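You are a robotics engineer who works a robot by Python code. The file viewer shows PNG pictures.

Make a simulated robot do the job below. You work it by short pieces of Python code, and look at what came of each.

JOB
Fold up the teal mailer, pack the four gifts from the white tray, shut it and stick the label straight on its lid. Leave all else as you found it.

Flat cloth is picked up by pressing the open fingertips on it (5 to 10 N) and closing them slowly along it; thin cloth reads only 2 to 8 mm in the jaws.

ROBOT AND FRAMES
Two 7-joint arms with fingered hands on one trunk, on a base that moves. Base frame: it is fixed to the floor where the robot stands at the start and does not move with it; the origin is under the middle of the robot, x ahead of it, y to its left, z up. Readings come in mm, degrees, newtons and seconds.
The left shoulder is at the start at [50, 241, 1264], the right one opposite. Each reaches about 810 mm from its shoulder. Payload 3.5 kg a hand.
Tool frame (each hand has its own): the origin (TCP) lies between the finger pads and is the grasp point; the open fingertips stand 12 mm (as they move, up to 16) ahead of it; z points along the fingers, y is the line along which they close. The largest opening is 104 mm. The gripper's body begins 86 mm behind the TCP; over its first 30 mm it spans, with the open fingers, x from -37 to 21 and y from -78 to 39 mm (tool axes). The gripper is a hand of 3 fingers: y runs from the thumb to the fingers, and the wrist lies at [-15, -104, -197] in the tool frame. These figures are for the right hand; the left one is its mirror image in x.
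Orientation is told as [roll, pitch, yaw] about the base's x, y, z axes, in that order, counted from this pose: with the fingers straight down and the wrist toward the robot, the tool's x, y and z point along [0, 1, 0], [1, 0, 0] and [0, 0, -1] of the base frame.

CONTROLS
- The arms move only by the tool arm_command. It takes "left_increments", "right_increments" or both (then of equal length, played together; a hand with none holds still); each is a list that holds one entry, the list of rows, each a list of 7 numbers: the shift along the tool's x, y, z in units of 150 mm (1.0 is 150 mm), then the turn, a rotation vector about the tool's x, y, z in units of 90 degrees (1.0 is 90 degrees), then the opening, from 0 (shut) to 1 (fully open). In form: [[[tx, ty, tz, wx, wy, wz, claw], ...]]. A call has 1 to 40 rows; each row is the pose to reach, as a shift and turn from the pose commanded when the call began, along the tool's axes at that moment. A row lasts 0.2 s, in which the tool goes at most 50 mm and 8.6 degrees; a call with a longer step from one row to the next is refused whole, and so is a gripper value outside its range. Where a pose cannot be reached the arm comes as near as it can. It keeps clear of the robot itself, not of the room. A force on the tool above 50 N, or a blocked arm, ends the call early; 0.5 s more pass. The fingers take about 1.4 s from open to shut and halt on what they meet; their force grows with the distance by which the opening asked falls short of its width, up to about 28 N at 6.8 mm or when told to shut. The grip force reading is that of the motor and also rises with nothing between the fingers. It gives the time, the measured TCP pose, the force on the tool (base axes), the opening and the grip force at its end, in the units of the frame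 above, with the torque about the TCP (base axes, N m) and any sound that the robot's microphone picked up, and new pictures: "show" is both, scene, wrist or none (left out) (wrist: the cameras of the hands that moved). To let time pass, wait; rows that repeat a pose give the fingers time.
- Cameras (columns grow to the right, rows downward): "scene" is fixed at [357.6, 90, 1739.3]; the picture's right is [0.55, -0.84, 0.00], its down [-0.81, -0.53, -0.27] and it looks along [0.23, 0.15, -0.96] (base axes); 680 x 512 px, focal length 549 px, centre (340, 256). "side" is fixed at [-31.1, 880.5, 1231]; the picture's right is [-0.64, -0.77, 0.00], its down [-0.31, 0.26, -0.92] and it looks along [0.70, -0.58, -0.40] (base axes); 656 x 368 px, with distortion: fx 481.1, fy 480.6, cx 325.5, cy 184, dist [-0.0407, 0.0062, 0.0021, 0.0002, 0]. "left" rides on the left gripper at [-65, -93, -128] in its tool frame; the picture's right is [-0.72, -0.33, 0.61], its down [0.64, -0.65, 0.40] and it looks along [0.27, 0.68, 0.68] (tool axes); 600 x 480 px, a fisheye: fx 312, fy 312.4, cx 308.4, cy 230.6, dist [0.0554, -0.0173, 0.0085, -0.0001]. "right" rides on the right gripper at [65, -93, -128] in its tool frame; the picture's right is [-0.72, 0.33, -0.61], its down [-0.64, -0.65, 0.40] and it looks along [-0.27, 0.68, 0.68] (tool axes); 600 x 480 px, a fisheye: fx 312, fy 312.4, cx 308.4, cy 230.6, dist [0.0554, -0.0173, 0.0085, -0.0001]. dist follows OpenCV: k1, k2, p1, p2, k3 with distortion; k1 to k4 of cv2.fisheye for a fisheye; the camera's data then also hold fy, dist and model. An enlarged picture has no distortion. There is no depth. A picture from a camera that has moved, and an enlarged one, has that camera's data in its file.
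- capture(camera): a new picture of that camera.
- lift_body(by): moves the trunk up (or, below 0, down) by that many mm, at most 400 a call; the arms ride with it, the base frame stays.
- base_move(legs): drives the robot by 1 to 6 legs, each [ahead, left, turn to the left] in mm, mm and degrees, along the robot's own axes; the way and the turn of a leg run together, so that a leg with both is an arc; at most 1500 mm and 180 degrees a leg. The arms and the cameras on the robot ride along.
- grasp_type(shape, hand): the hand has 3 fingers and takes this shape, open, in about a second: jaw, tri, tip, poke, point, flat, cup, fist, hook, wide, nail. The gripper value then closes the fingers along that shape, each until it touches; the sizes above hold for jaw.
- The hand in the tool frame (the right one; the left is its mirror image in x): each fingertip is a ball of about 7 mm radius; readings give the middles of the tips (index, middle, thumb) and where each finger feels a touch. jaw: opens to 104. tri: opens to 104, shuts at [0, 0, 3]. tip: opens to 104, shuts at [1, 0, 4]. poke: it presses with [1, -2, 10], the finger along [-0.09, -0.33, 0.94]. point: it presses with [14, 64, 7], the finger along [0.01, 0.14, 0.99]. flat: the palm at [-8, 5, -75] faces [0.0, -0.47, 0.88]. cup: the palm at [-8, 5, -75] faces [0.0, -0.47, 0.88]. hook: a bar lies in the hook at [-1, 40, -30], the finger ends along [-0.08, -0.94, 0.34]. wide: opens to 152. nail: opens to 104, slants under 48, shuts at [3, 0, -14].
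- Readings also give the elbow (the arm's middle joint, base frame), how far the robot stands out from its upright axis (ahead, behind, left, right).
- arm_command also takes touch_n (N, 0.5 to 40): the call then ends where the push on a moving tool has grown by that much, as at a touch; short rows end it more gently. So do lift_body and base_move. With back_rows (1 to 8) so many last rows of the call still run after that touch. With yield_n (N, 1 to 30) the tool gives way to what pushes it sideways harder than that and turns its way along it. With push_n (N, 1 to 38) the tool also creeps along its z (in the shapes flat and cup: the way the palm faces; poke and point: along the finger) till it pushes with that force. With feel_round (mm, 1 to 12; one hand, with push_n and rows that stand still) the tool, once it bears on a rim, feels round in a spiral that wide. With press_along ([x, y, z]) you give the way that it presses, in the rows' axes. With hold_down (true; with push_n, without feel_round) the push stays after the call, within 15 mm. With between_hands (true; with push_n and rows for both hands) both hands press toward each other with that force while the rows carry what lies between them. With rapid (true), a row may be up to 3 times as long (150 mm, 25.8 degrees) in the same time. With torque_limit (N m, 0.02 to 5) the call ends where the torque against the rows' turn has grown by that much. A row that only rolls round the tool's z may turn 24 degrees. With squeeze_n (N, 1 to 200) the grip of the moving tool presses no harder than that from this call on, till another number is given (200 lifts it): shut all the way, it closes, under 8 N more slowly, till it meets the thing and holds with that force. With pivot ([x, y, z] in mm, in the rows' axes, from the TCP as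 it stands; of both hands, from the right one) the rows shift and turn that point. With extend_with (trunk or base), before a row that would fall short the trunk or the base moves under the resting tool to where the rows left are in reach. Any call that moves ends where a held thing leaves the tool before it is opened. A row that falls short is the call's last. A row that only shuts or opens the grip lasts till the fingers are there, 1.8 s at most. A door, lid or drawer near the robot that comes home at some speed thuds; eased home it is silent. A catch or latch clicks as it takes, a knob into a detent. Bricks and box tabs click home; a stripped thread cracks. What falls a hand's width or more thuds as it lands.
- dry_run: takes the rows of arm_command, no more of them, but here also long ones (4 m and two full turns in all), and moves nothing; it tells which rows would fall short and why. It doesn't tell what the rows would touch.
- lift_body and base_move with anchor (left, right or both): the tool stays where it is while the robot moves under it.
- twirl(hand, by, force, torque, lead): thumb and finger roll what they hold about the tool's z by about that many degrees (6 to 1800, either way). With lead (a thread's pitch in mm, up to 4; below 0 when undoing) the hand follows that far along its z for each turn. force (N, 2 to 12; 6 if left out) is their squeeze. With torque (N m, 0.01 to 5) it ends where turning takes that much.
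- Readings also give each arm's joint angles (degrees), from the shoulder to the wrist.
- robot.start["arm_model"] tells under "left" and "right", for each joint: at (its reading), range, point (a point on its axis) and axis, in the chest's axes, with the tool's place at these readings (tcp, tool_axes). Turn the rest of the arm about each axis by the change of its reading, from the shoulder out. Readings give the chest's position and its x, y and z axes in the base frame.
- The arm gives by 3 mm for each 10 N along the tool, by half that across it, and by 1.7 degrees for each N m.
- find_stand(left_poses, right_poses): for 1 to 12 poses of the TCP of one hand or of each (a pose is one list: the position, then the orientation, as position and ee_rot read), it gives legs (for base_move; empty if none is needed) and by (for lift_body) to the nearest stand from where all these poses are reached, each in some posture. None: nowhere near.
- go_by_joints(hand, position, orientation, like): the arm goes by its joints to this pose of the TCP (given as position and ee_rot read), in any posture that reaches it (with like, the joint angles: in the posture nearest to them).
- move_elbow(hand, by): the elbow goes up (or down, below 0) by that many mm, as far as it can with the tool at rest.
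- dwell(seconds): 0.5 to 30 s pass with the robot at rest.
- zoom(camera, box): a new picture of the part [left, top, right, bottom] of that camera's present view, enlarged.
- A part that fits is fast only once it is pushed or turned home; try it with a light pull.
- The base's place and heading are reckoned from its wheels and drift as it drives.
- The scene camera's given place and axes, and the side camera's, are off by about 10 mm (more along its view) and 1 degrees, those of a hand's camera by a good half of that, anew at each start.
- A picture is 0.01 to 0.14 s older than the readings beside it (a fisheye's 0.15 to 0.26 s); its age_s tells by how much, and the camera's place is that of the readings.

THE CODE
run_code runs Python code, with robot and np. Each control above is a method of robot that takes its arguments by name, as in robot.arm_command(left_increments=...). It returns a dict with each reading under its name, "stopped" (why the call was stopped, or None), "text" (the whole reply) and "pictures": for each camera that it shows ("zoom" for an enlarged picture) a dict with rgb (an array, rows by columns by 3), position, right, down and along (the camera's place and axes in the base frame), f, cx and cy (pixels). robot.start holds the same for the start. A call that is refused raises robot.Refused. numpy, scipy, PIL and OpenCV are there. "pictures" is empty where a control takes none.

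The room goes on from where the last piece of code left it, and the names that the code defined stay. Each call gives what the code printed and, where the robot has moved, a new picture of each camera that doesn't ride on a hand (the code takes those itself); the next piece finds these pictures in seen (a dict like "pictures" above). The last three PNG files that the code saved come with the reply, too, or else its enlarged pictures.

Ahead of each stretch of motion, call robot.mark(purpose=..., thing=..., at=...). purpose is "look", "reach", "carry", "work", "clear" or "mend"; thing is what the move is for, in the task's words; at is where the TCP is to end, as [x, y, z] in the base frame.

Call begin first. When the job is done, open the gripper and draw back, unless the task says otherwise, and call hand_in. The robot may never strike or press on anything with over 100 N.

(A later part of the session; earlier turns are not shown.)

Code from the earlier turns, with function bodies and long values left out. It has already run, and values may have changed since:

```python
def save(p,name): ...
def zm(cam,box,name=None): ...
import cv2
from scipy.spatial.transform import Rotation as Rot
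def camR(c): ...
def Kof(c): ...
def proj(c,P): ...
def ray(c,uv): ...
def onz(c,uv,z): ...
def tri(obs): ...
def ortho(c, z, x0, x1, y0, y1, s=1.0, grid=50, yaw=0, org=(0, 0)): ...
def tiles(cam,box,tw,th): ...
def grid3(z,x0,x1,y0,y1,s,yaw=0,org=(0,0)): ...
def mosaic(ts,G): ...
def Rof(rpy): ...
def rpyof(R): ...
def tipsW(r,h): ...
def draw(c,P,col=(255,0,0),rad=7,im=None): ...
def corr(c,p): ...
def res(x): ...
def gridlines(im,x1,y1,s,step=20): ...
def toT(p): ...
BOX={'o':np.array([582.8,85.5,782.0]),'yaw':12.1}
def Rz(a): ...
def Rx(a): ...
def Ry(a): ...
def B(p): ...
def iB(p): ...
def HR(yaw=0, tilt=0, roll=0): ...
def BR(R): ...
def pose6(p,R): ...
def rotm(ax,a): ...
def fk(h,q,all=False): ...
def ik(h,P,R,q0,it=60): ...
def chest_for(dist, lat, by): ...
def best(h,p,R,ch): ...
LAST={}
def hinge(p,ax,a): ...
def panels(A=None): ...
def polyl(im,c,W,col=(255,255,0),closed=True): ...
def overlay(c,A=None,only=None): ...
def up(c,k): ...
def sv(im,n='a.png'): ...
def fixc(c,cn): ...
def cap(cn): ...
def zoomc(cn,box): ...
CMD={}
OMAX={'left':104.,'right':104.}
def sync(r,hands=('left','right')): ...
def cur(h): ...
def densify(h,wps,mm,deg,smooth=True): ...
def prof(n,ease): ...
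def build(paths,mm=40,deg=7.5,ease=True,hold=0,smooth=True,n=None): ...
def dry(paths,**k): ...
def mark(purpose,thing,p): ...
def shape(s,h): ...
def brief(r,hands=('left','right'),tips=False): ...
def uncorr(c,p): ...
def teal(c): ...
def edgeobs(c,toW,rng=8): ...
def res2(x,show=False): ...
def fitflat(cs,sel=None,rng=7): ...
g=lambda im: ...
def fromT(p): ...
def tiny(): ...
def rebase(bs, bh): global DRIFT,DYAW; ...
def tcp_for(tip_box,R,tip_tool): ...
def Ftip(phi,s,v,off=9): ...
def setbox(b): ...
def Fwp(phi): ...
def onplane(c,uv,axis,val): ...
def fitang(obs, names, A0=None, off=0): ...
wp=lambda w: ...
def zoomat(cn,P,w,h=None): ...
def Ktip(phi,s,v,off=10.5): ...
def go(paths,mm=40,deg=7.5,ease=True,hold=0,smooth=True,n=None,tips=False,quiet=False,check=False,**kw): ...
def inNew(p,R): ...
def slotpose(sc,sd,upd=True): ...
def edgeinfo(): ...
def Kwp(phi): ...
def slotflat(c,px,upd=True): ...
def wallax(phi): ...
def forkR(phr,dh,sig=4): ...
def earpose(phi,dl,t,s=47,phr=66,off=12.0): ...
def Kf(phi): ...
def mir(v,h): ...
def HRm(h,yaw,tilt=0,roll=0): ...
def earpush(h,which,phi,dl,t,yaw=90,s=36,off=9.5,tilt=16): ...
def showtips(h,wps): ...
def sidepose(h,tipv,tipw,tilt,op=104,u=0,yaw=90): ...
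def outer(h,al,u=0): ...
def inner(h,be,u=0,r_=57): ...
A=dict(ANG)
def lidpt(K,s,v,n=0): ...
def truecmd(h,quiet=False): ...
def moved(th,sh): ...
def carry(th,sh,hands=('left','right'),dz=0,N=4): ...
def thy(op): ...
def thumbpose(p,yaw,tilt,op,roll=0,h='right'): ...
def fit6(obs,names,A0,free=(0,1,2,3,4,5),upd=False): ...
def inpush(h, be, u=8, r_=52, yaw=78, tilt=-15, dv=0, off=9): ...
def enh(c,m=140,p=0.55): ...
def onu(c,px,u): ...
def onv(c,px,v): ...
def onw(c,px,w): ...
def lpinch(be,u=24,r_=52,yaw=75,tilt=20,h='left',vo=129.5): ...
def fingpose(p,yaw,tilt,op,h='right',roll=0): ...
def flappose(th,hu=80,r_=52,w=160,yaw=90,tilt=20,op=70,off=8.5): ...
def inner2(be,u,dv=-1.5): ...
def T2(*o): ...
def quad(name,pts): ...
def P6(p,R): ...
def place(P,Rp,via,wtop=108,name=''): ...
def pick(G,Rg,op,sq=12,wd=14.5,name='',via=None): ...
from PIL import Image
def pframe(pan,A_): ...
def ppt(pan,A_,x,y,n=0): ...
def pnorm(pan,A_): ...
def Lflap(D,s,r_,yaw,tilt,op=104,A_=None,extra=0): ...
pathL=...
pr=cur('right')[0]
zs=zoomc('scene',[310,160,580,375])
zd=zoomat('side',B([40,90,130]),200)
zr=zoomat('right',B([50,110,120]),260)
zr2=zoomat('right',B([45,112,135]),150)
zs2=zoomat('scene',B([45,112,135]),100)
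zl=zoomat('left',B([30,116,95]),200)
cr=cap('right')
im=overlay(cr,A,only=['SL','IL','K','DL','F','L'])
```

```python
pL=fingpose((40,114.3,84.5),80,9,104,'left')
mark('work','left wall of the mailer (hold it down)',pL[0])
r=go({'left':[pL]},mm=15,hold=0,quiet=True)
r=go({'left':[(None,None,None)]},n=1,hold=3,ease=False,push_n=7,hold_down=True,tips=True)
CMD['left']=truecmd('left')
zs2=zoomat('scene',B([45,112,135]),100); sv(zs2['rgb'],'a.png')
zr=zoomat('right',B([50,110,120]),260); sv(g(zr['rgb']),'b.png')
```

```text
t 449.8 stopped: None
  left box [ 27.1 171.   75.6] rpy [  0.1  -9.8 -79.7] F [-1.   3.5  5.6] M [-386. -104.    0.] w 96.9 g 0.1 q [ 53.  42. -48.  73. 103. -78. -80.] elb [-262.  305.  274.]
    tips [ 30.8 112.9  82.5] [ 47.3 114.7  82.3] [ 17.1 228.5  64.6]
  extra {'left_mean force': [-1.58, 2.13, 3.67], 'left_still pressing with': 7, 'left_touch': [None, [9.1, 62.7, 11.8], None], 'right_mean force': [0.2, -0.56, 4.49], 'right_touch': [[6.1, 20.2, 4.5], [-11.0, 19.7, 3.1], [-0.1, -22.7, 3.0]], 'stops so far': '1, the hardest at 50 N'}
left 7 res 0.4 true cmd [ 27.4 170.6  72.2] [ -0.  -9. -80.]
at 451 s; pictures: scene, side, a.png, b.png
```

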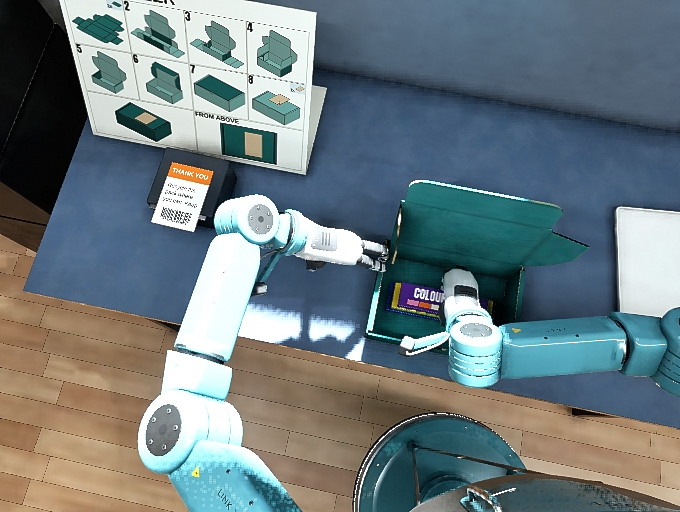

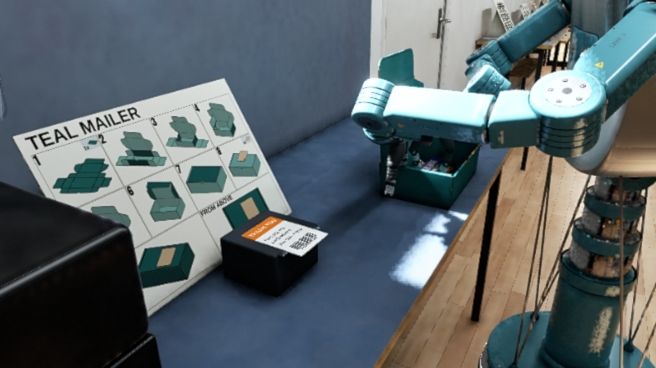

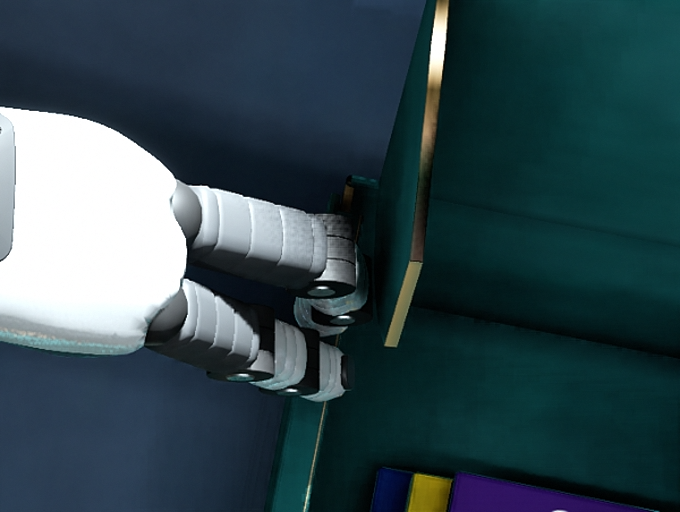

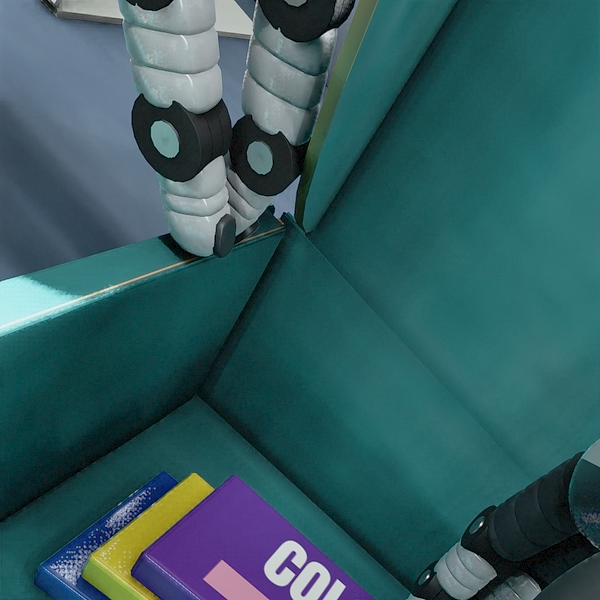

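```python
A['DL']=95
zs=zoomc('scene',[380,165,600,330]); sv(zs['rgb'],'a.png')
zd=zoomat('side',B([90,30,250]),130); sv(zd['rgb'],'b.png')
zs3=zoomc('scene',[350,270,470,360]); sv(zs3['rgb'],'c.png')
def tuckpose(T,tilt,op,v=-25,rt=52,A_=None,yaw=0):
    A2=dict(A_ or A,T=T); R=HR(yaw,tilt); return (ppt('T',A2,301+rt,v)-R@np.array([0,0,3.6]),R,op)
pathR=[(np.array([3,-10,125.]),HR(0,0),54),(np.array([25,-20,250.]),HR(0,8),50),(np.array([62,-25,312.]),HR(0,14),44),(np.array([103,-25,305.]),HR(0,15),40),tuckpose(0,15,40)]
fold=[tuckpose(T,t,0) for T,t in((15,28),(35,42),(60,55),(85,66),(104,74))]
dry({'right':pathR+fold})
```

```text
21 rows: right hand would fall short: row 18, 19, 20, 21 (row 18: joint 2, 6 at its end (1 is at the shoulder); short by 11.0 mm and 6.0 degrees; another posture of the arm reaches the last pose; with extend_with the robot looks for a place from which the rows are in reach)
right fingertips at the last pose, as now bent (base frame): [[653.0, 38.0, 1019.0], [658.0, 22.0, 1019.0], [641.0, 27.0, 969.0]]
at 455 s; pictures: scene, side, a.png, b.png, c.png
```

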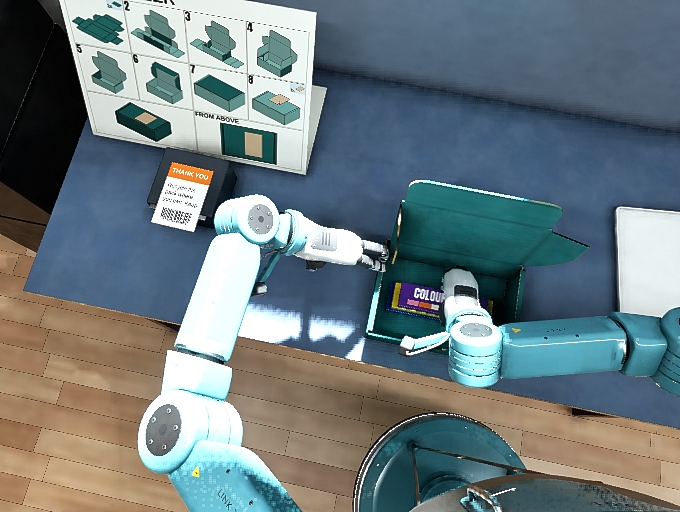

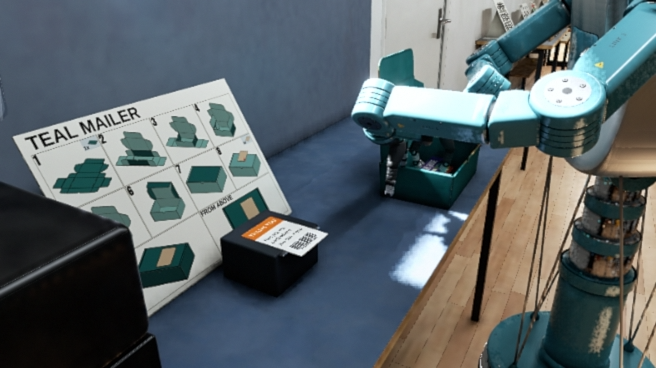

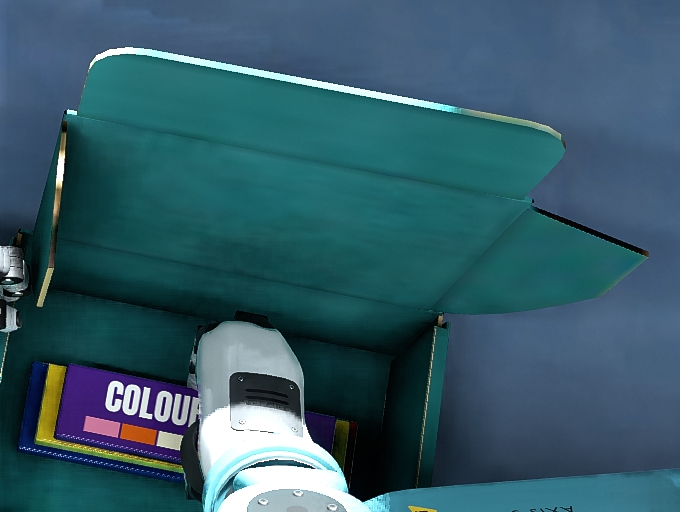

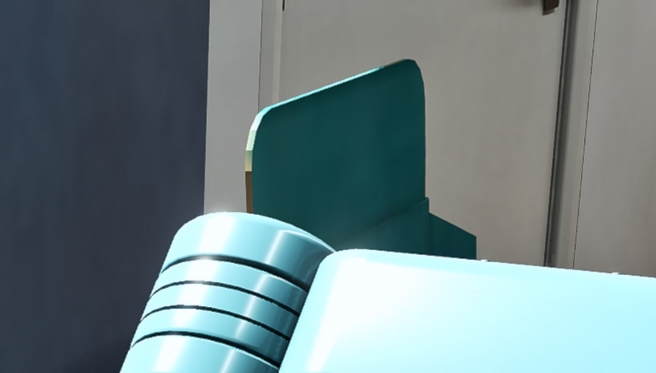

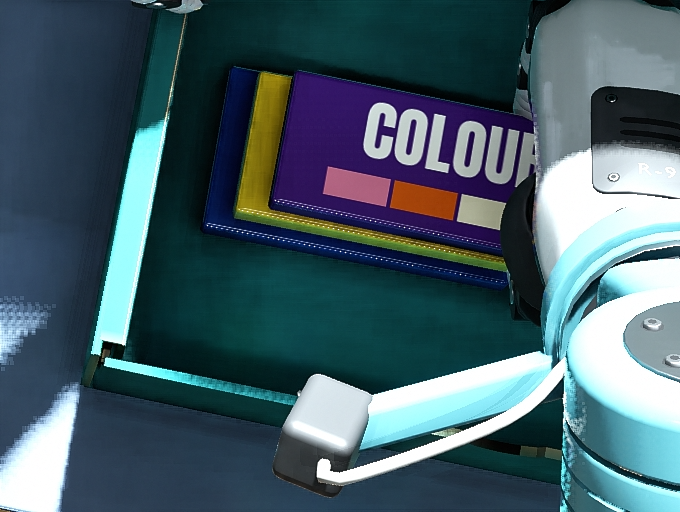

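```python
obs=[(zs,(66,112),'L',(301,107.5)),(zs,(532,203),'L',(301,-107.5)),(zs,(648,254),'DR',(271.5,-173)),(zs,(600,296),'DR',(217.5,-173)),
(zs,(130,51),'T',((370,-83),(370,83))),(zs,(450,109),'T',((370,-83),(370,83))),(zs,(441,316),'K',(151.5,-115.5)),
(zs3,(92,353),'SL',(-78,194)),(zs3,(152,20),'SL',((-78,194),(78,194))),(zs3,(120,364),'F',((-151.5,-100),(-151.5,100))),(zs3,(280,397),'F',((-151.5,-100),(-151.5,100))),
(zd,(290,102),'T',((370,-83),(370,83))),(zd,(385,65),'T',((370,-83),(370,83))),(zd,(249,200),'T',((301,102.5),(350,102.5))),(zd,(429,198),'L',(301,-107.5))]
y,an=fit6(obs,['K','L','T','DR'],A,free=(0,1,5))
y,an=fit6(obs,['K','L','DR'],A,free=(0,1,5))
def HS(tilt,beta,yaw=0): return HR(yaw,tilt)@Rot.from_euler('y',beta,degrees=True).as_matrix()
def dryl(h,wps,show=True):
    p0,R0=cur(h); rows=[[float(v) for v in list((np.array(w[0])-p0)@R0/150)+list(Rot.from_matrix(R0.T@w[1]).as_rotvec()/(np.pi/2))+[(w[2] if len(w)>2 else 50)/OMAX[h]]] for w in wps]
    t=robot.dry_run(**{h+'_increments':[rows]})['text'].split('\n')[0]
    if show: print(len(rows),t[:230])
    return 'every row' in t
def tuckpose(T,tilt,op,beta=0,v=-25,rt=52,A_=None):
    A2=dict(A_ or A,T=T); R=HS(tilt,beta); return (ppt('T',A2,301+rt,v)-R@np.array([0,0,3.6]),R,op)
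for beta in (20,35,50,65):
  for v in (-25,-65):
    pathR=[(np.array([3,-10,125.]),HR(0,0),54),(np.array([25,v,250.]),HS(8,beta/2),50),(np.array([62,v,312.]),HS(14,beta),44),tuckpose(0,15,40,beta,v)]
    fold=[tuckpose(T,t,0,beta,v) for T,t in((15,28),(35,42),(60,55),(85,70),(104,85))]
    print(beta,v,end=' '); dryl('right',pathR+fold)
```

```text
d [-0.6 -1.5  0.   0.   0.  -0.8] {'K': 86.4, 'L': -1.5, 'T': -0.4, 'DR': 0.0} res max 1.7 rms 0.68
d [-0.6 -1.5  0.   0.   0.  -0.8] {'K': 86.5, 'L': -1.6, 'DR': 0.0} res max 1.8 rms 0.69
20 -25 9 every row is in reach
20 -65 9 every row is in reach
35 -25 9 every row is in reach
35 -65 9 every row is in reach
50 -25 9 every row is in reach
50 -65 9 every row is in reach
65 -25 9 every row is in reach
65 -65 9 every row is in reach
at 458 s; pictures: scene, side
```

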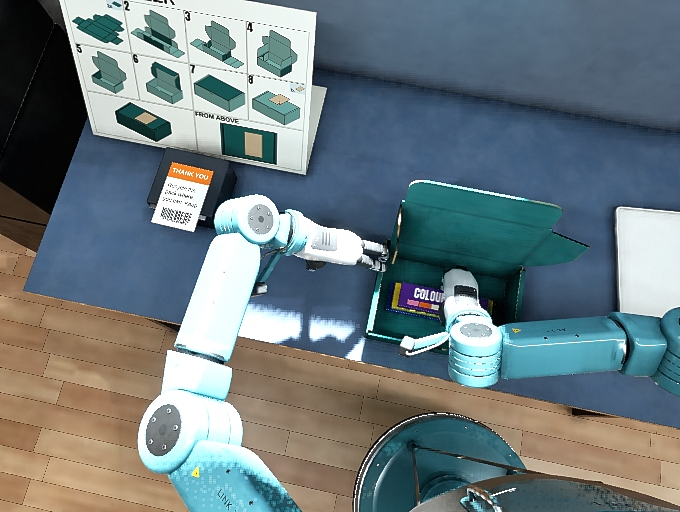

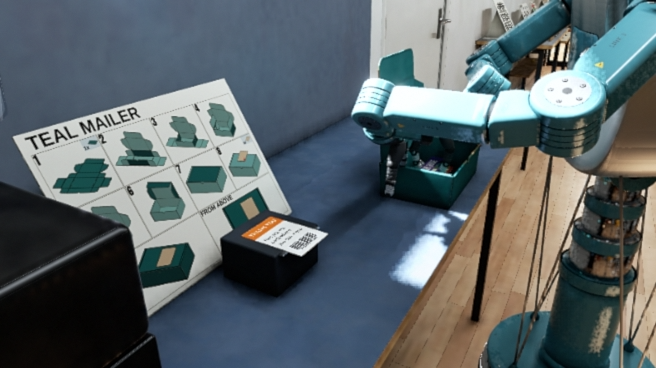

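```python
y,an=fit6(obs,['K','L'],A,free=(0,1,5),upd=True); A.update(an); print(A,BOX)
beta,v=35,-45
pathR=[(np.array([4,-8,105.]),HR(0,0),54),(np.array([12,-25,200.]),HS(6,12),52),(np.array([35,-45,280.]),HS(11,26),48),(np.array([68,-54,316.]),HS(14,beta),44),(np.array([101,-54,304.]),HS(15,beta),40),tuckpose(0,15,36,beta,v)]
print(pathR[-1][0])
mark('clear','purple gift',pathR[0][0])
go({'right':[(None,None,54)]},n=1,hold=0,ease=False,quiet=True)
mark('reach','tuck flap of the mailer',pathR[-1][0])
r=go({'right':pathR},check=True,hold=1,tips=True); brief(r,['left'],True)
zd=zoomat('side',B([90,0,260]),160); sv(zd['rgb'],'b.png')
cr=cap('right'); Image.fromarray(g(overlay(cr,A,only=['T','L','DR']))).resize((1200,960),Image.LANCZOS).save('a.png')
```

```text
d [-0.6 -1.4  0.   0.   0.  -0.8] {'K': 86.5, 'L': -1.6} res max 1.8 rms 0.69
{'F': np.float64(89.26639725704545), 'K': np.float64(86.5002442860365), 'L': np.float64(-1.6346326101777948), 'T': 0, 'FR': 90, 'FL': 90, 'KR': 90, 'KL': 90, 'DR': 0, 'DL': 95, 'SR': 90, 'SL': 90, 'AR': 85, 'AL': 85, 'IR': 95, 'IL': 95} {'o': array([594.5,  33.4, 783. ]), 'yaw': np.float64(21.06878600924279)}
[ 97.8 -47.1 276. ]
t 462.5 stopped: None
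  right box [ 97.1 -48.3 278.3] rpy [ 35.  -14.9   0. ] F [ 0.2 -0.4  0.6] M [ -7. -19.  10.] w 34.8 g 0.1 q [ 80.  31. -78. 128.  20. -86. 114.] elb [  24. -443.  350.]
    tips [120.1 -41.6 284.5] [122.9 -55.2 275.1] [ 73.1 -46.3 269.8]
  extra {'left_still pressing with': 7, 'left_touch': [None, [10.9, 60.5, 10.8], None], 'stops so far': '1, the hardest at 50 N'}
t 462.5 stopped: None
  left box [ 25.5 173.1  76.5] rpy [  0.2 -10.  -79.1] F [-1.3  2.3  5.8] M [-429. -167.  -50.] w 96.3 g 0.2 q [ 53.  42. -48.  73. 104. -78. -81.] elb [-265.  305.  273.]
    tips [ 29.9 115.   83.6] [ 47.3 117.1  82.3] [ 14.8 230.4  65.3]
  extra {'left_still pressing with': 7, 'left_touch': [None, [10.9, 60.5, 10.8], None], 'stops so far': '1, the hardest at 50 N'}
at 463 s; pictures: scene, side, b.png, a.png
```

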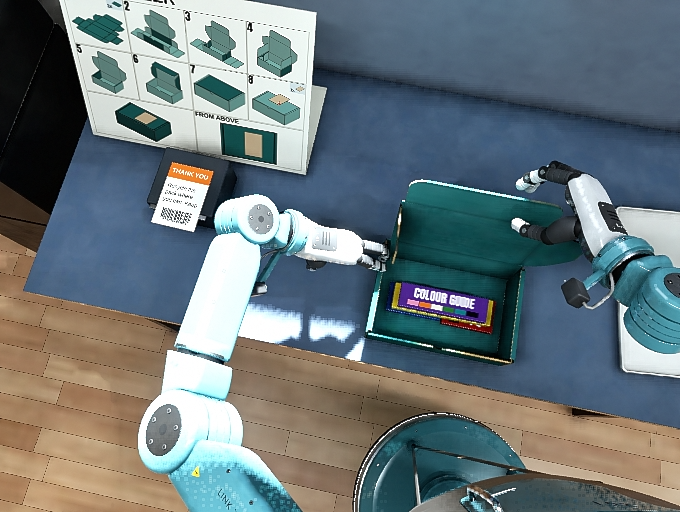

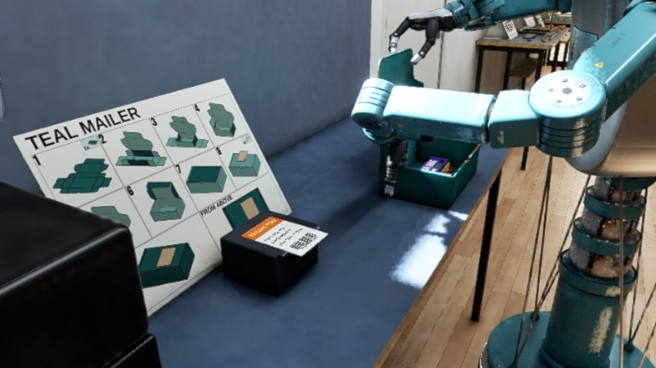

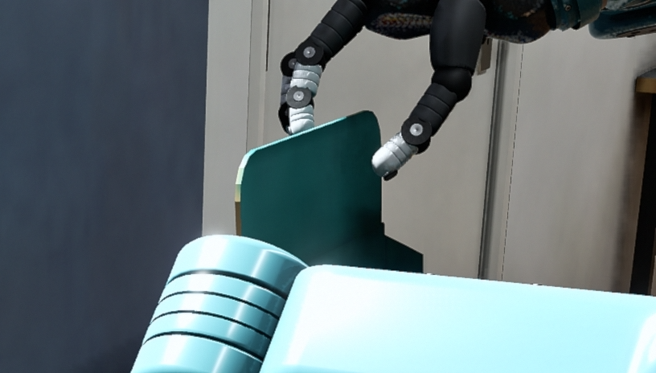

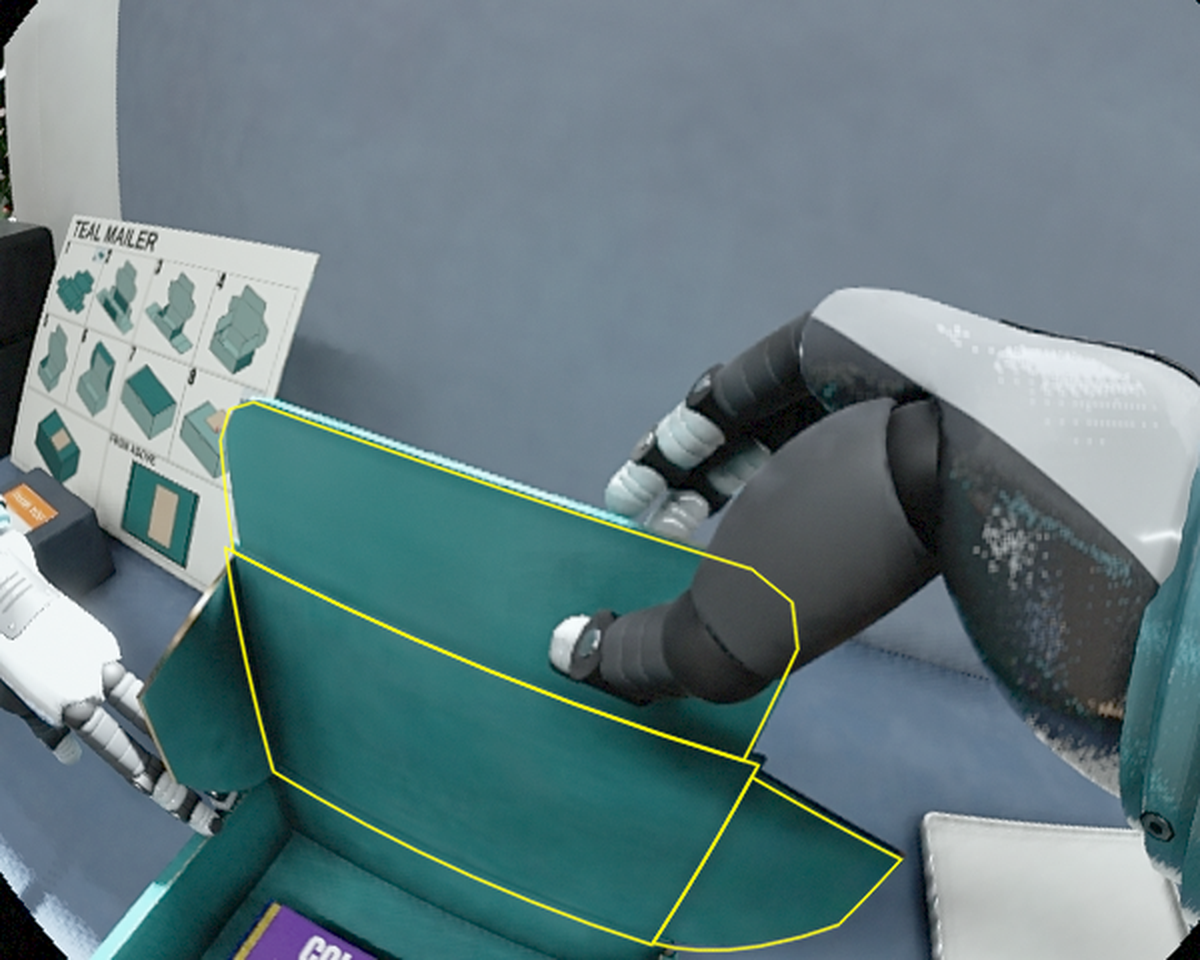

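```python
fold=[tuckpose(T,t,0,beta,v,rt=49.5) for T,t in((8,24),(20,35),(35,46),(50,56),(65,65),(82,74),(100,83))]
mark('work','tuck flap of the mailer',fold[-1][0])
r=go({'right':[tuckpose(0,15,0,beta,v,rt=49.5)]},n=1,hold=3,ease=False,squeeze_n=16,tips=True)
zd0=zoomat('side',B([90,0,250]),180); sv(zd0['rgb'],'a.png')
r=go({'right':fold[:3]},check=True,hold=1,deg=6,tips=True); brief(r,['left'],True)
zd=zoomat('side',B([90,0,250]),180); sv(overlay(zd,dict(A,T=35),only=['T','L','DR']),'b.png')
cr=cap('right'); Image.fromarray(g(overlay(cr,dict(A,T=35),only=['T','L','DR']))).resize((1200,960),Image.LANCZOS).save('c.png')
```

```text
t 464.5 stopped: None
  right box [ 97.7 -45.8 274.4] rpy [ 35.  -14.9   0. ] F [ 0.1 -0.1  0.9] M [-11.  26. -10.] w 0.7 g 0.0 q [ 79.  31. -78. 128.  19. -86. 114.] elb [  27. -439.  348.]
    tips [106.4 -38.4 275.5] [108.2 -52.  265.4] [ 88.6 -44.  268.9]
  extra {'left_mean force': [-1.83, 1.68, 6.89], 'left_still pressing with': 7, 'left_touch': [None, [10.2, 62.6, 12.6], None], 'right_mean force': [-0.03, 0.11, -0.39], 'right_touch': [[7.7, 3.6, 3.4], None, [-1.2, -2.6, 4.9]], 'stops so far': '1, the hardest at 50 N'}
t 467.0 stopped: None
  right box [ 63.7 -48.1 269.9] rpy [ 35.8 -46.2  -0.4] F [-0.9 -3.4  6.1] M [ 27. 236.  20.] w 0.0 g 16.4 q [  75.   26. -100.  132.  -27.  -97.  115.] elb [  20. -416.  319.]
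    tips [ 69.3 -39.5 275.5] [ 72.5 -54.7 267.1] [ 61.  -45.  264.9]
  extra {'left_still pressing with': 7, 'left_touch': [None, [12.7, 61.9, 11.7], None], 'right_touch': [[9.1, 11.1, -13.2], [-8.5, -0.3, 1.2], [0.2, -1.8, 4.9]], 'stops so far': '1, the hardest at 50 N'}
t 467.0 stopped: None
  left box [ 25.8 172.7  76.7] rpy [  0.4 -10.  -79. ] F [0.8 2.5 7. ] M [-414. -184.   30.] w 96.9 g 0.1 q [ 53.  42. -48.  73. 103. -78. -81.] elb [-268.  304.  274.]
    tips [ 30.3 114.7  83.8] [ 47.7 116.8  82.5] [ 15.  230.1  65.5]
  extra {'left_still pressing with': 7, 'left_touch': [None, [12.7, 61.9, 11.7], None], 'right_touch': [[9.1, 11.1, -13.2], [-8.5, -0.3, 1.2], [0.2, -1.8, 4.9]], 'stops so far': '1, the hardest at 50 N'}
at 468 s; pictures: scene, side, a.png, b.png, c.png
```

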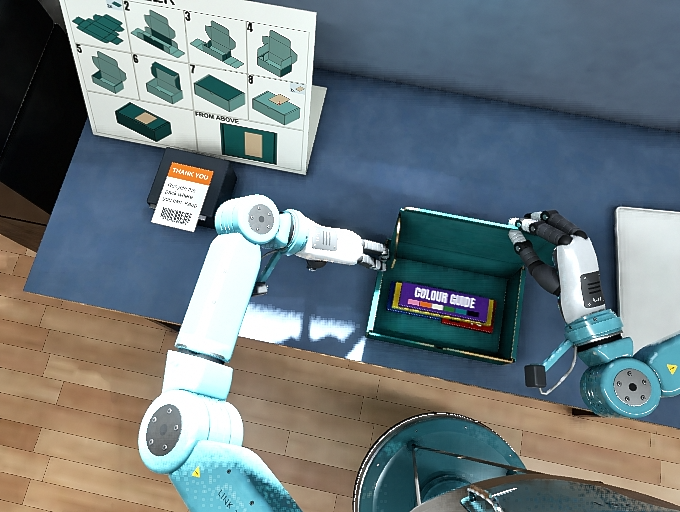

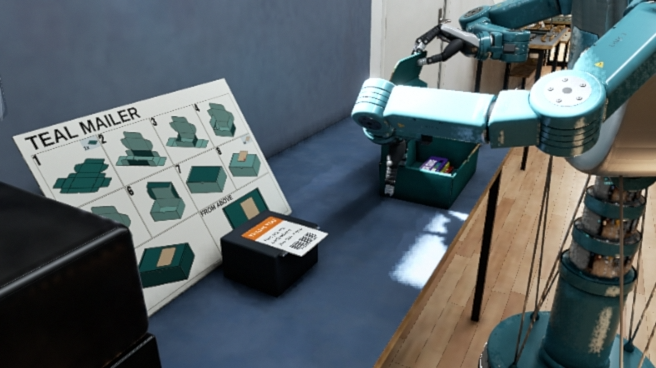

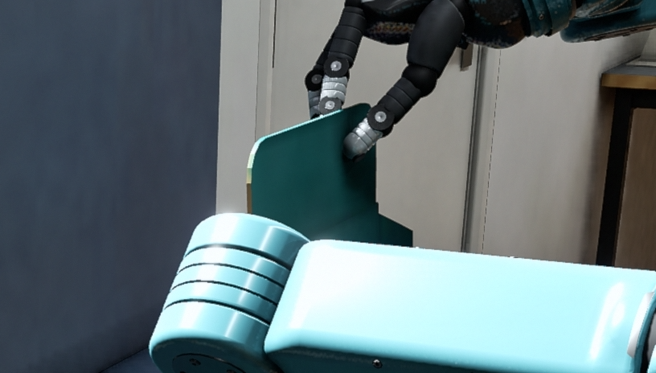

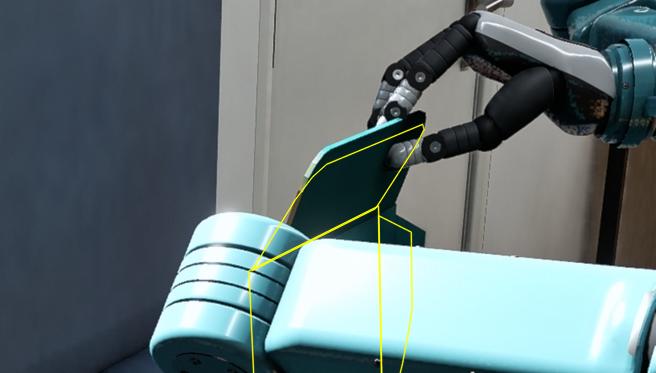

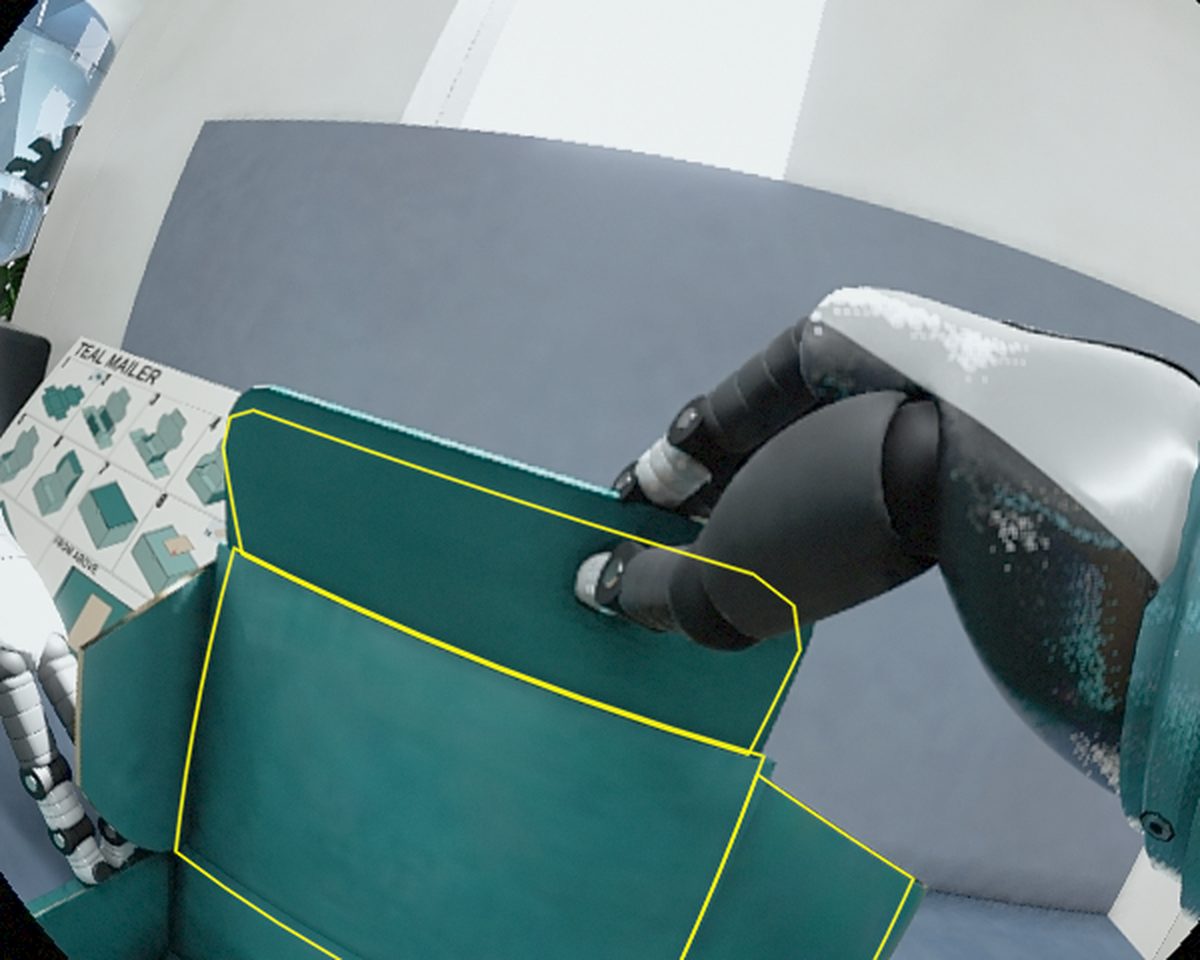

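```python
fold=[tuckpose(T,t,0,beta,v-1.5,rt=49.5) for T,t in((50,56),(65,65),(82,75),(101,86))]
r=go({'right':fold},check=True,hold=1,deg=6,tips=True); brief(r,['left'],True)
A2=dict(A,T=101)
zd=zoomat('side',B([70,0,200]),200); sv(overlay(zd,A2,only=['T','L','DR','SL','F']),'b.png')
cr=cap('right'); Image.fromarray(g(overlay(cr,A2,only=['T','L','DR','K','DL']))).resize((1200,960),Image.LANCZOS).save('c.png')
zs=zoomc('scene',[340,170,610,375]); sv(overlay(zs,A2,only=['L','T','DL','DR','K','F','SL','SR']),'a.png')
```

```text
t 471.9 stopped: None
  right box [ 43.  -48.  215.2] rpy [ 36.  -86.5  -0.7] F [-0.6  2.4  5.7] M [  42. -113.  -60.] w 0.0 g 16.4 q [  60.   22. -114.  105.  -81.  -96.  115.] elb [ -19. -408.  244.]
    tips [ 42.7 -41.2 219.5] [ 53.9 -55.1 221.3] [ 46.1 -47.1 208.2]
  extra {'left_still pressing with': 7, 'left_touch': [None, [11.0, 62.8, 11.5], None], 'right_touch': [[5.6, -0.2, 4.5], [-12.3, 3.1, 5.4], [-1.4, -3.5, 1.8]], 'stops so far': '1, the hardest at 50 N'}
t 471.9 stopped: None
  left box [ 25.8 173.1  76. ] rpy [  0.2  -9.9 -78.9] F [0.7 1.3 5.9] M [-411. -120.   60.] w 96.9 g 0.0 q [ 53.  42. -48.  73. 103. -78. -80.] elb [-267.  303.  271.]
    tips [ 30.4 115.   83. ] [ 47.7 116.6  83.4] [ 14.9 230.4  64.9]
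  extra {'left_still pressing with': 7, 'left_touch': [None, [11.0, 62.8, 11.5], None], 'right_touch': [[5.6, -0.2, 4.5], [-12.3, 3.1, 5.4], [-1.4, -3.5, 1.8]], 'stops so far': '1, the hardest at 50 N'}
at 474 s; pictures: scene, side, b.png, c.png, a.png
```

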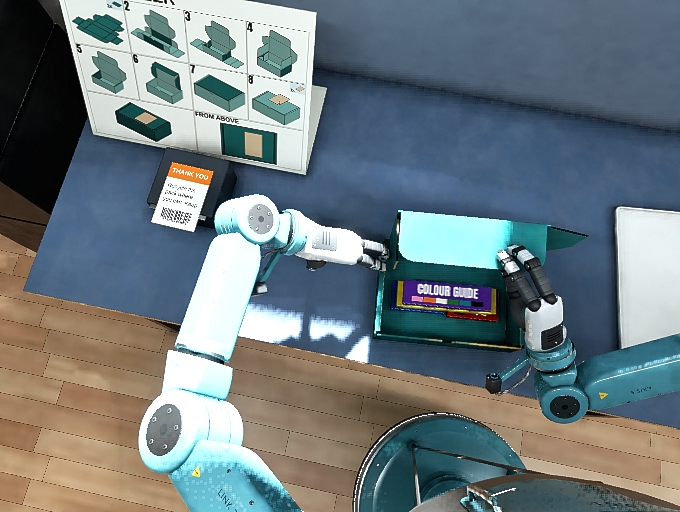

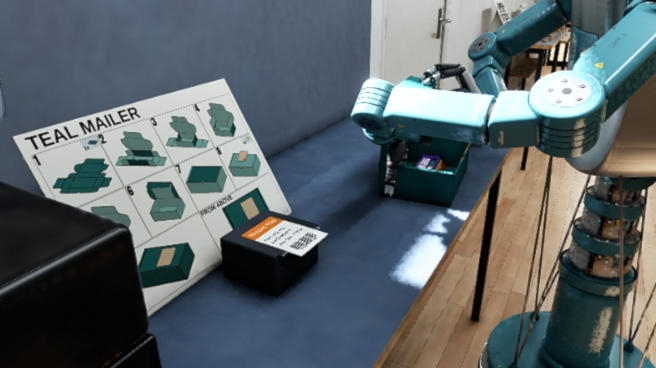

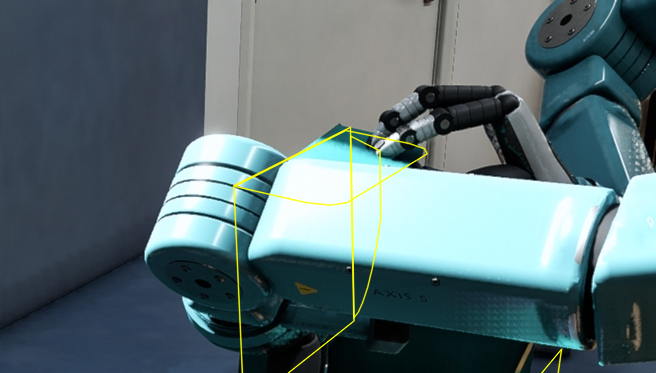

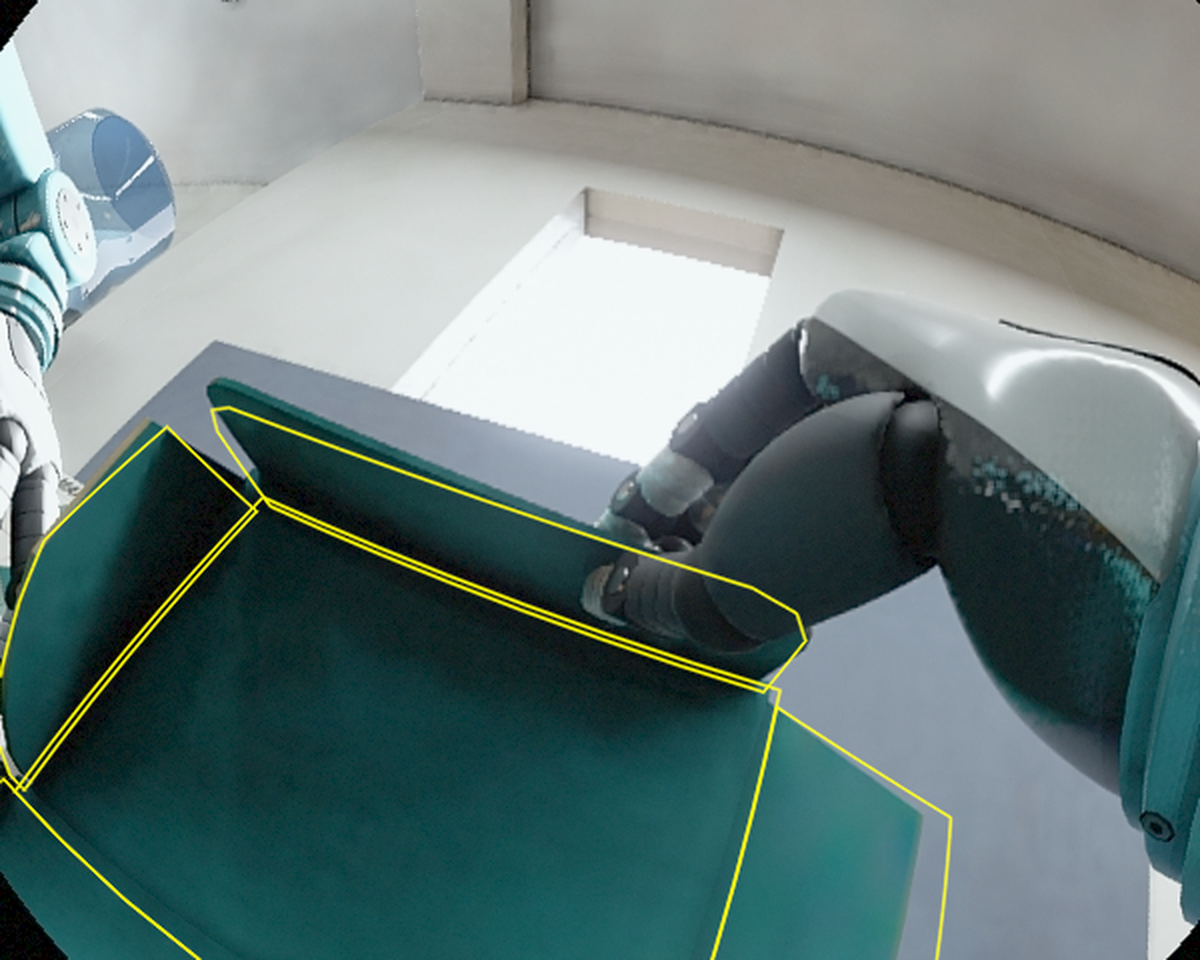

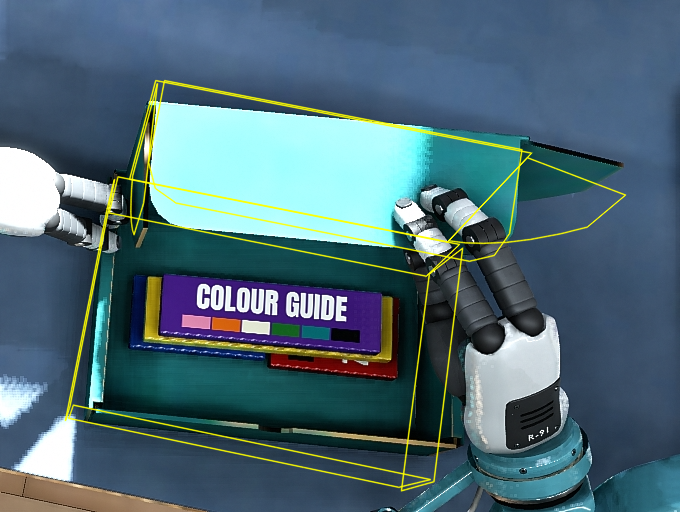

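```python
zs=zoomc('scene',[355,195,595,365]); sv(zs['rgb'],'a.png')
zd=zoomat('side',B([0,40,60]),130); sv(g(zd['rgb']),'b.png')
zl=cap('left'); Image.fromarray(g(zl['rgb'])).resize((1200,960),Image.LANCZOS).save('c.png')
```

```text
at 477 s; pictures: a.png, b.png, c.png
```

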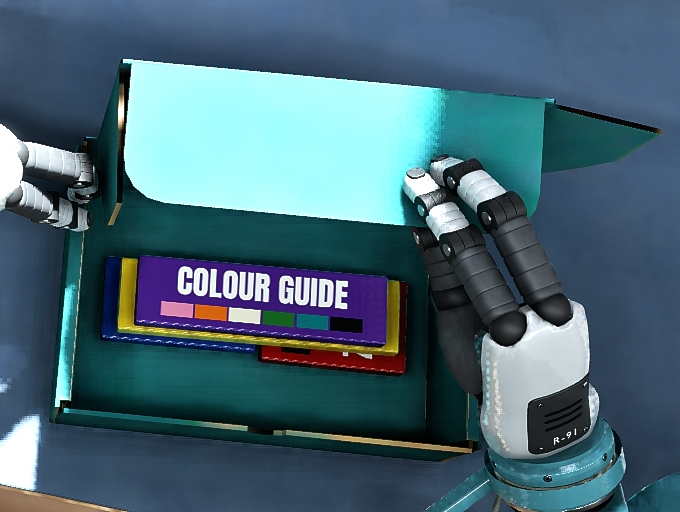

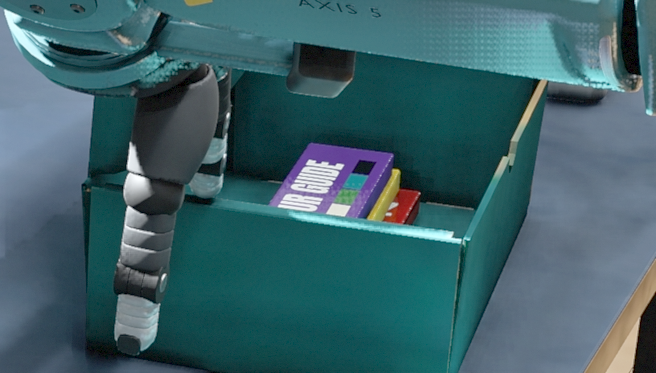

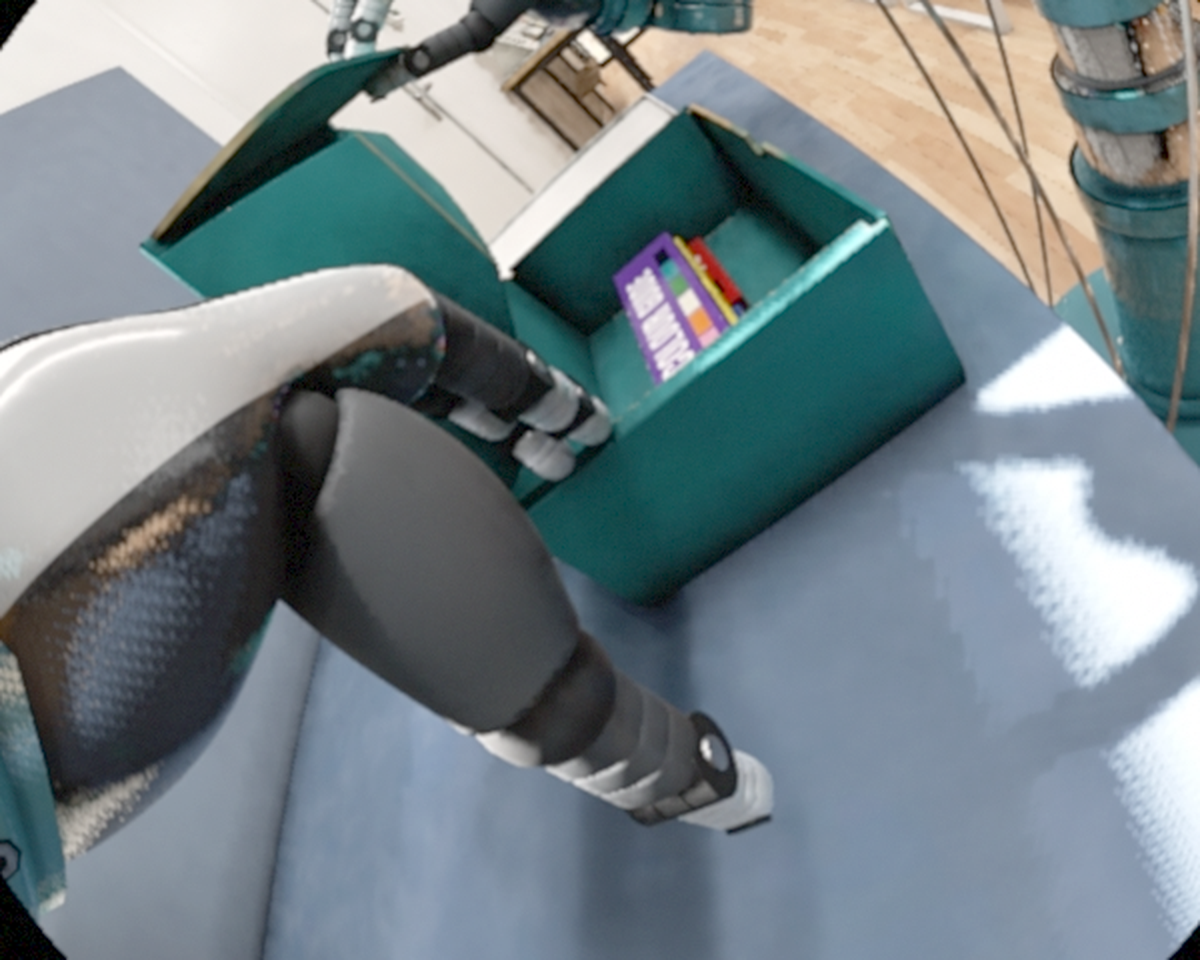

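```python
obs=[(zs,(121,60),'L',(301,107.5)),(zs,(555,100),'L',(301,-107.5)),(zs,(661,131),'DR',(271.5,-173)),(zs,(55,406),'SL',(-78,194)),(zs,(85,137),'SL',(78,194)),
(zs,(70,409),'F',((-151.5,-100),(-151.5,100))),(zs,(440,445),'F',((-151.5,-100),(-151.5,100))),(zs,(200,438),'base',((-78.5,-100,-3),(-78.5,100,-3))),(zs,(430,461),'base',((-78.5,-100,-3),(-78.5,100,-3))),
(zs,(165,203),'T',((370,-83),(370,83))),(zs,(400,226),'T',((370,-83),(370,83))),(zs,(113,224),'DL',(217.5,173)),
(zd,(462,240),'SL',(-78,194)),(zd,(83,183),'SL',(78,194)),(zd,(546,80),'F',(-151.5,-115.5))]
obsL=[(zl,(965/2,381/2),'base',(-78.5,119,-3)),(zl,(652/2,603/2),'base',(78.5,119,-3)),(zl,(141/2,245/2),'L',(301,107.5)),(zl,(355/2,133/2),'DL',(271.5,173)),(zl,(885/2,228/2),'SL',(-78,194)),(zl,(692/2,107/2),'F',(-151.5,-115.5)),(zl,(390/2,52/2),'T',((370,-83),(370,83)))]
y,an=fit6(obs,['K','L','T','DL'],dict(A,T=100),free=(0,1,5))
y,an=fit6(obs,['K','L','T','DL'],dict(A,T=100))
y,an=fit6(obsL,['L','T','DL'],dict(A,T=100,K=88),free=(0,1,5))
y,an=fit6(obs+obsL,['K','L','T','DL'],dict(A,T=100),free=(0,1,5))
```

```text
d [14.8 -5.8  0.   0.   0.   5.7] {'K': 87.6, 'L': 3.9, 'T': 104.3, 'DL': 96.4} res max 4.4 rms 1.29
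d [15.5 -4.6  1.2  0.3 -0.9  5.8] {'K': 87.7, 'L': 3.0, 'T': 104.2, 'DL': 96.7} res max 4.4 rms 1.16
d [14.7 -8.7  0.   0.   0.   5.3] {'L': 3.2, 'T': 98.3, 'DL': 95.2} res max 2.0 rms 0.99
d [14.9 -6.5  0.   0.   0.   5.7] {'K': 87.2, 'L': 4.5, 'T': 97.8, 'DL': 95.8} res max 4.0 rms 1.29
at 477 s; pictures: none, as the robot has not moved
```

```python
y,an=fit6(obs+obsL,['K','L','T','DL'],dict(A,T=100),free=(0,1,5),upd=True); A.update(an); print(BOX)
def thR(p,R,op): return (np.array(p,float)-R@np.array([0,-(op/2+7.6),3.0]),R,op)
def fiR(pose): p,R,op=pose; return p+R@np.array([6,op/2+6.8,4]),p+R@np.array([-11,op/2+6.8,4])
p0,R0=cur('right'); print(p0,rpyof(R0),[iB(t).round(1) for t in tipsW(LAST['r'],'right')])
A0=dict(A,K=86.5,L=0,T=56)
print('tuck tip at rest',ppt('T',A0,370,-83).round(),'crease',ppt('T',A0,301,-100).round(),'flap',ppt('DR',A0,271.5,-173).round(),ppt('DR',A0,217.5,-173).round())
Rs=HS(0,55,31)
pathR=[thR((22,-62,207),HS(80,37,-4),56),thR((20,-125,213),HS(62,44,4),62),thR((55,-190,195),HS(36,50,18),62),thR((102,-196,172),HS(12,54,28),62),thR(ppt('DR',A0,151.5+92,-107.5-52,14),Rs,62)]
for q in pathR: print(q[0].round(),[f.round() for f in fiR(q)])
def Rflap(D,s,r_,R,op=62,A_=None,n=8.2): return thR(ppt('DR',dict(A_ or A0,DR=D),151.5+s,-107.5-r_,n),R,op)
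foldR=[Rflap(D,s,r_,Rs) for D,s,r_ in((12,86,51),(30,76,50),(50,68,49),(70,68,48),(90,72,47))]
for q in foldR: print(q[0].round(),[f.round() for f in fiR(q)])
dry({'right':pathR+foldR})
```

```text
d [14.9 -6.5  0.   0.   0.   5.7] {'K': 87.2, 'L': 4.5, 'T': 97.8, 'DL': 95.8} res max 4.0 rms 1.29
{'o': array([610.8,  32.7, 783. ]), 'yaw': np.float64(26.759054142595062)}
[ 24.2 -44.7 214.9] [ 35.  -86.   -5.7] [array([ 24.2, -37.2, 219.5]), array([ 34. , -52.2, 221.3]), array([ 27. , -43.5, 208.2])]
tuck tip at rest [ 35. -83. 262.] crease [  90. -100.  220.] flap [  88. -173.  192.] [  85. -173.  138.]
[ 26. -64. 242.] [array([ 32., -57., 277.]), array([ 41., -72., 275.])]
[  36. -126.  248.] [array([  52., -118.,  282.]), array([  64., -129.,  277.])]
[  84. -183.  219.] [array([ 110., -167.,  243.]), array([ 121., -175.,  233.])]
[ 136. -181.  182.] [array([ 165., -158.,  192.]), array([ 172., -165.,  179.])]
[ 134. -142.  165.] [array([ 163., -116.,  168.]), array([ 168., -125.,  154.])]
[ 118. -141.  160.] [array([ 147., -116.,  163.]), array([ 152., -124.,  149.])]
[ 102. -136.  151.] [array([ 131., -111.,  154.]), array([ 136., -120.,  140.])]
[  87. -126.  144.] [array([ 116., -101.,  147.]), array([ 121., -109.,  133.])]
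[  78. -112.  145.] [array([107., -87., 147.]), array([112., -96., 133.])]
[ 74. -96. 149.] [array([103., -71., 151.]), array([108., -80., 138.])]
20 rows: every row is in reach
right fingertips at the last pose, as now bent (base frame): [[717.0, -12.0, 934.0], [726.0, -15.0, 920.0], [714.0, -25.0, 930.0]]
at 479 s; pictures: scene, side
```

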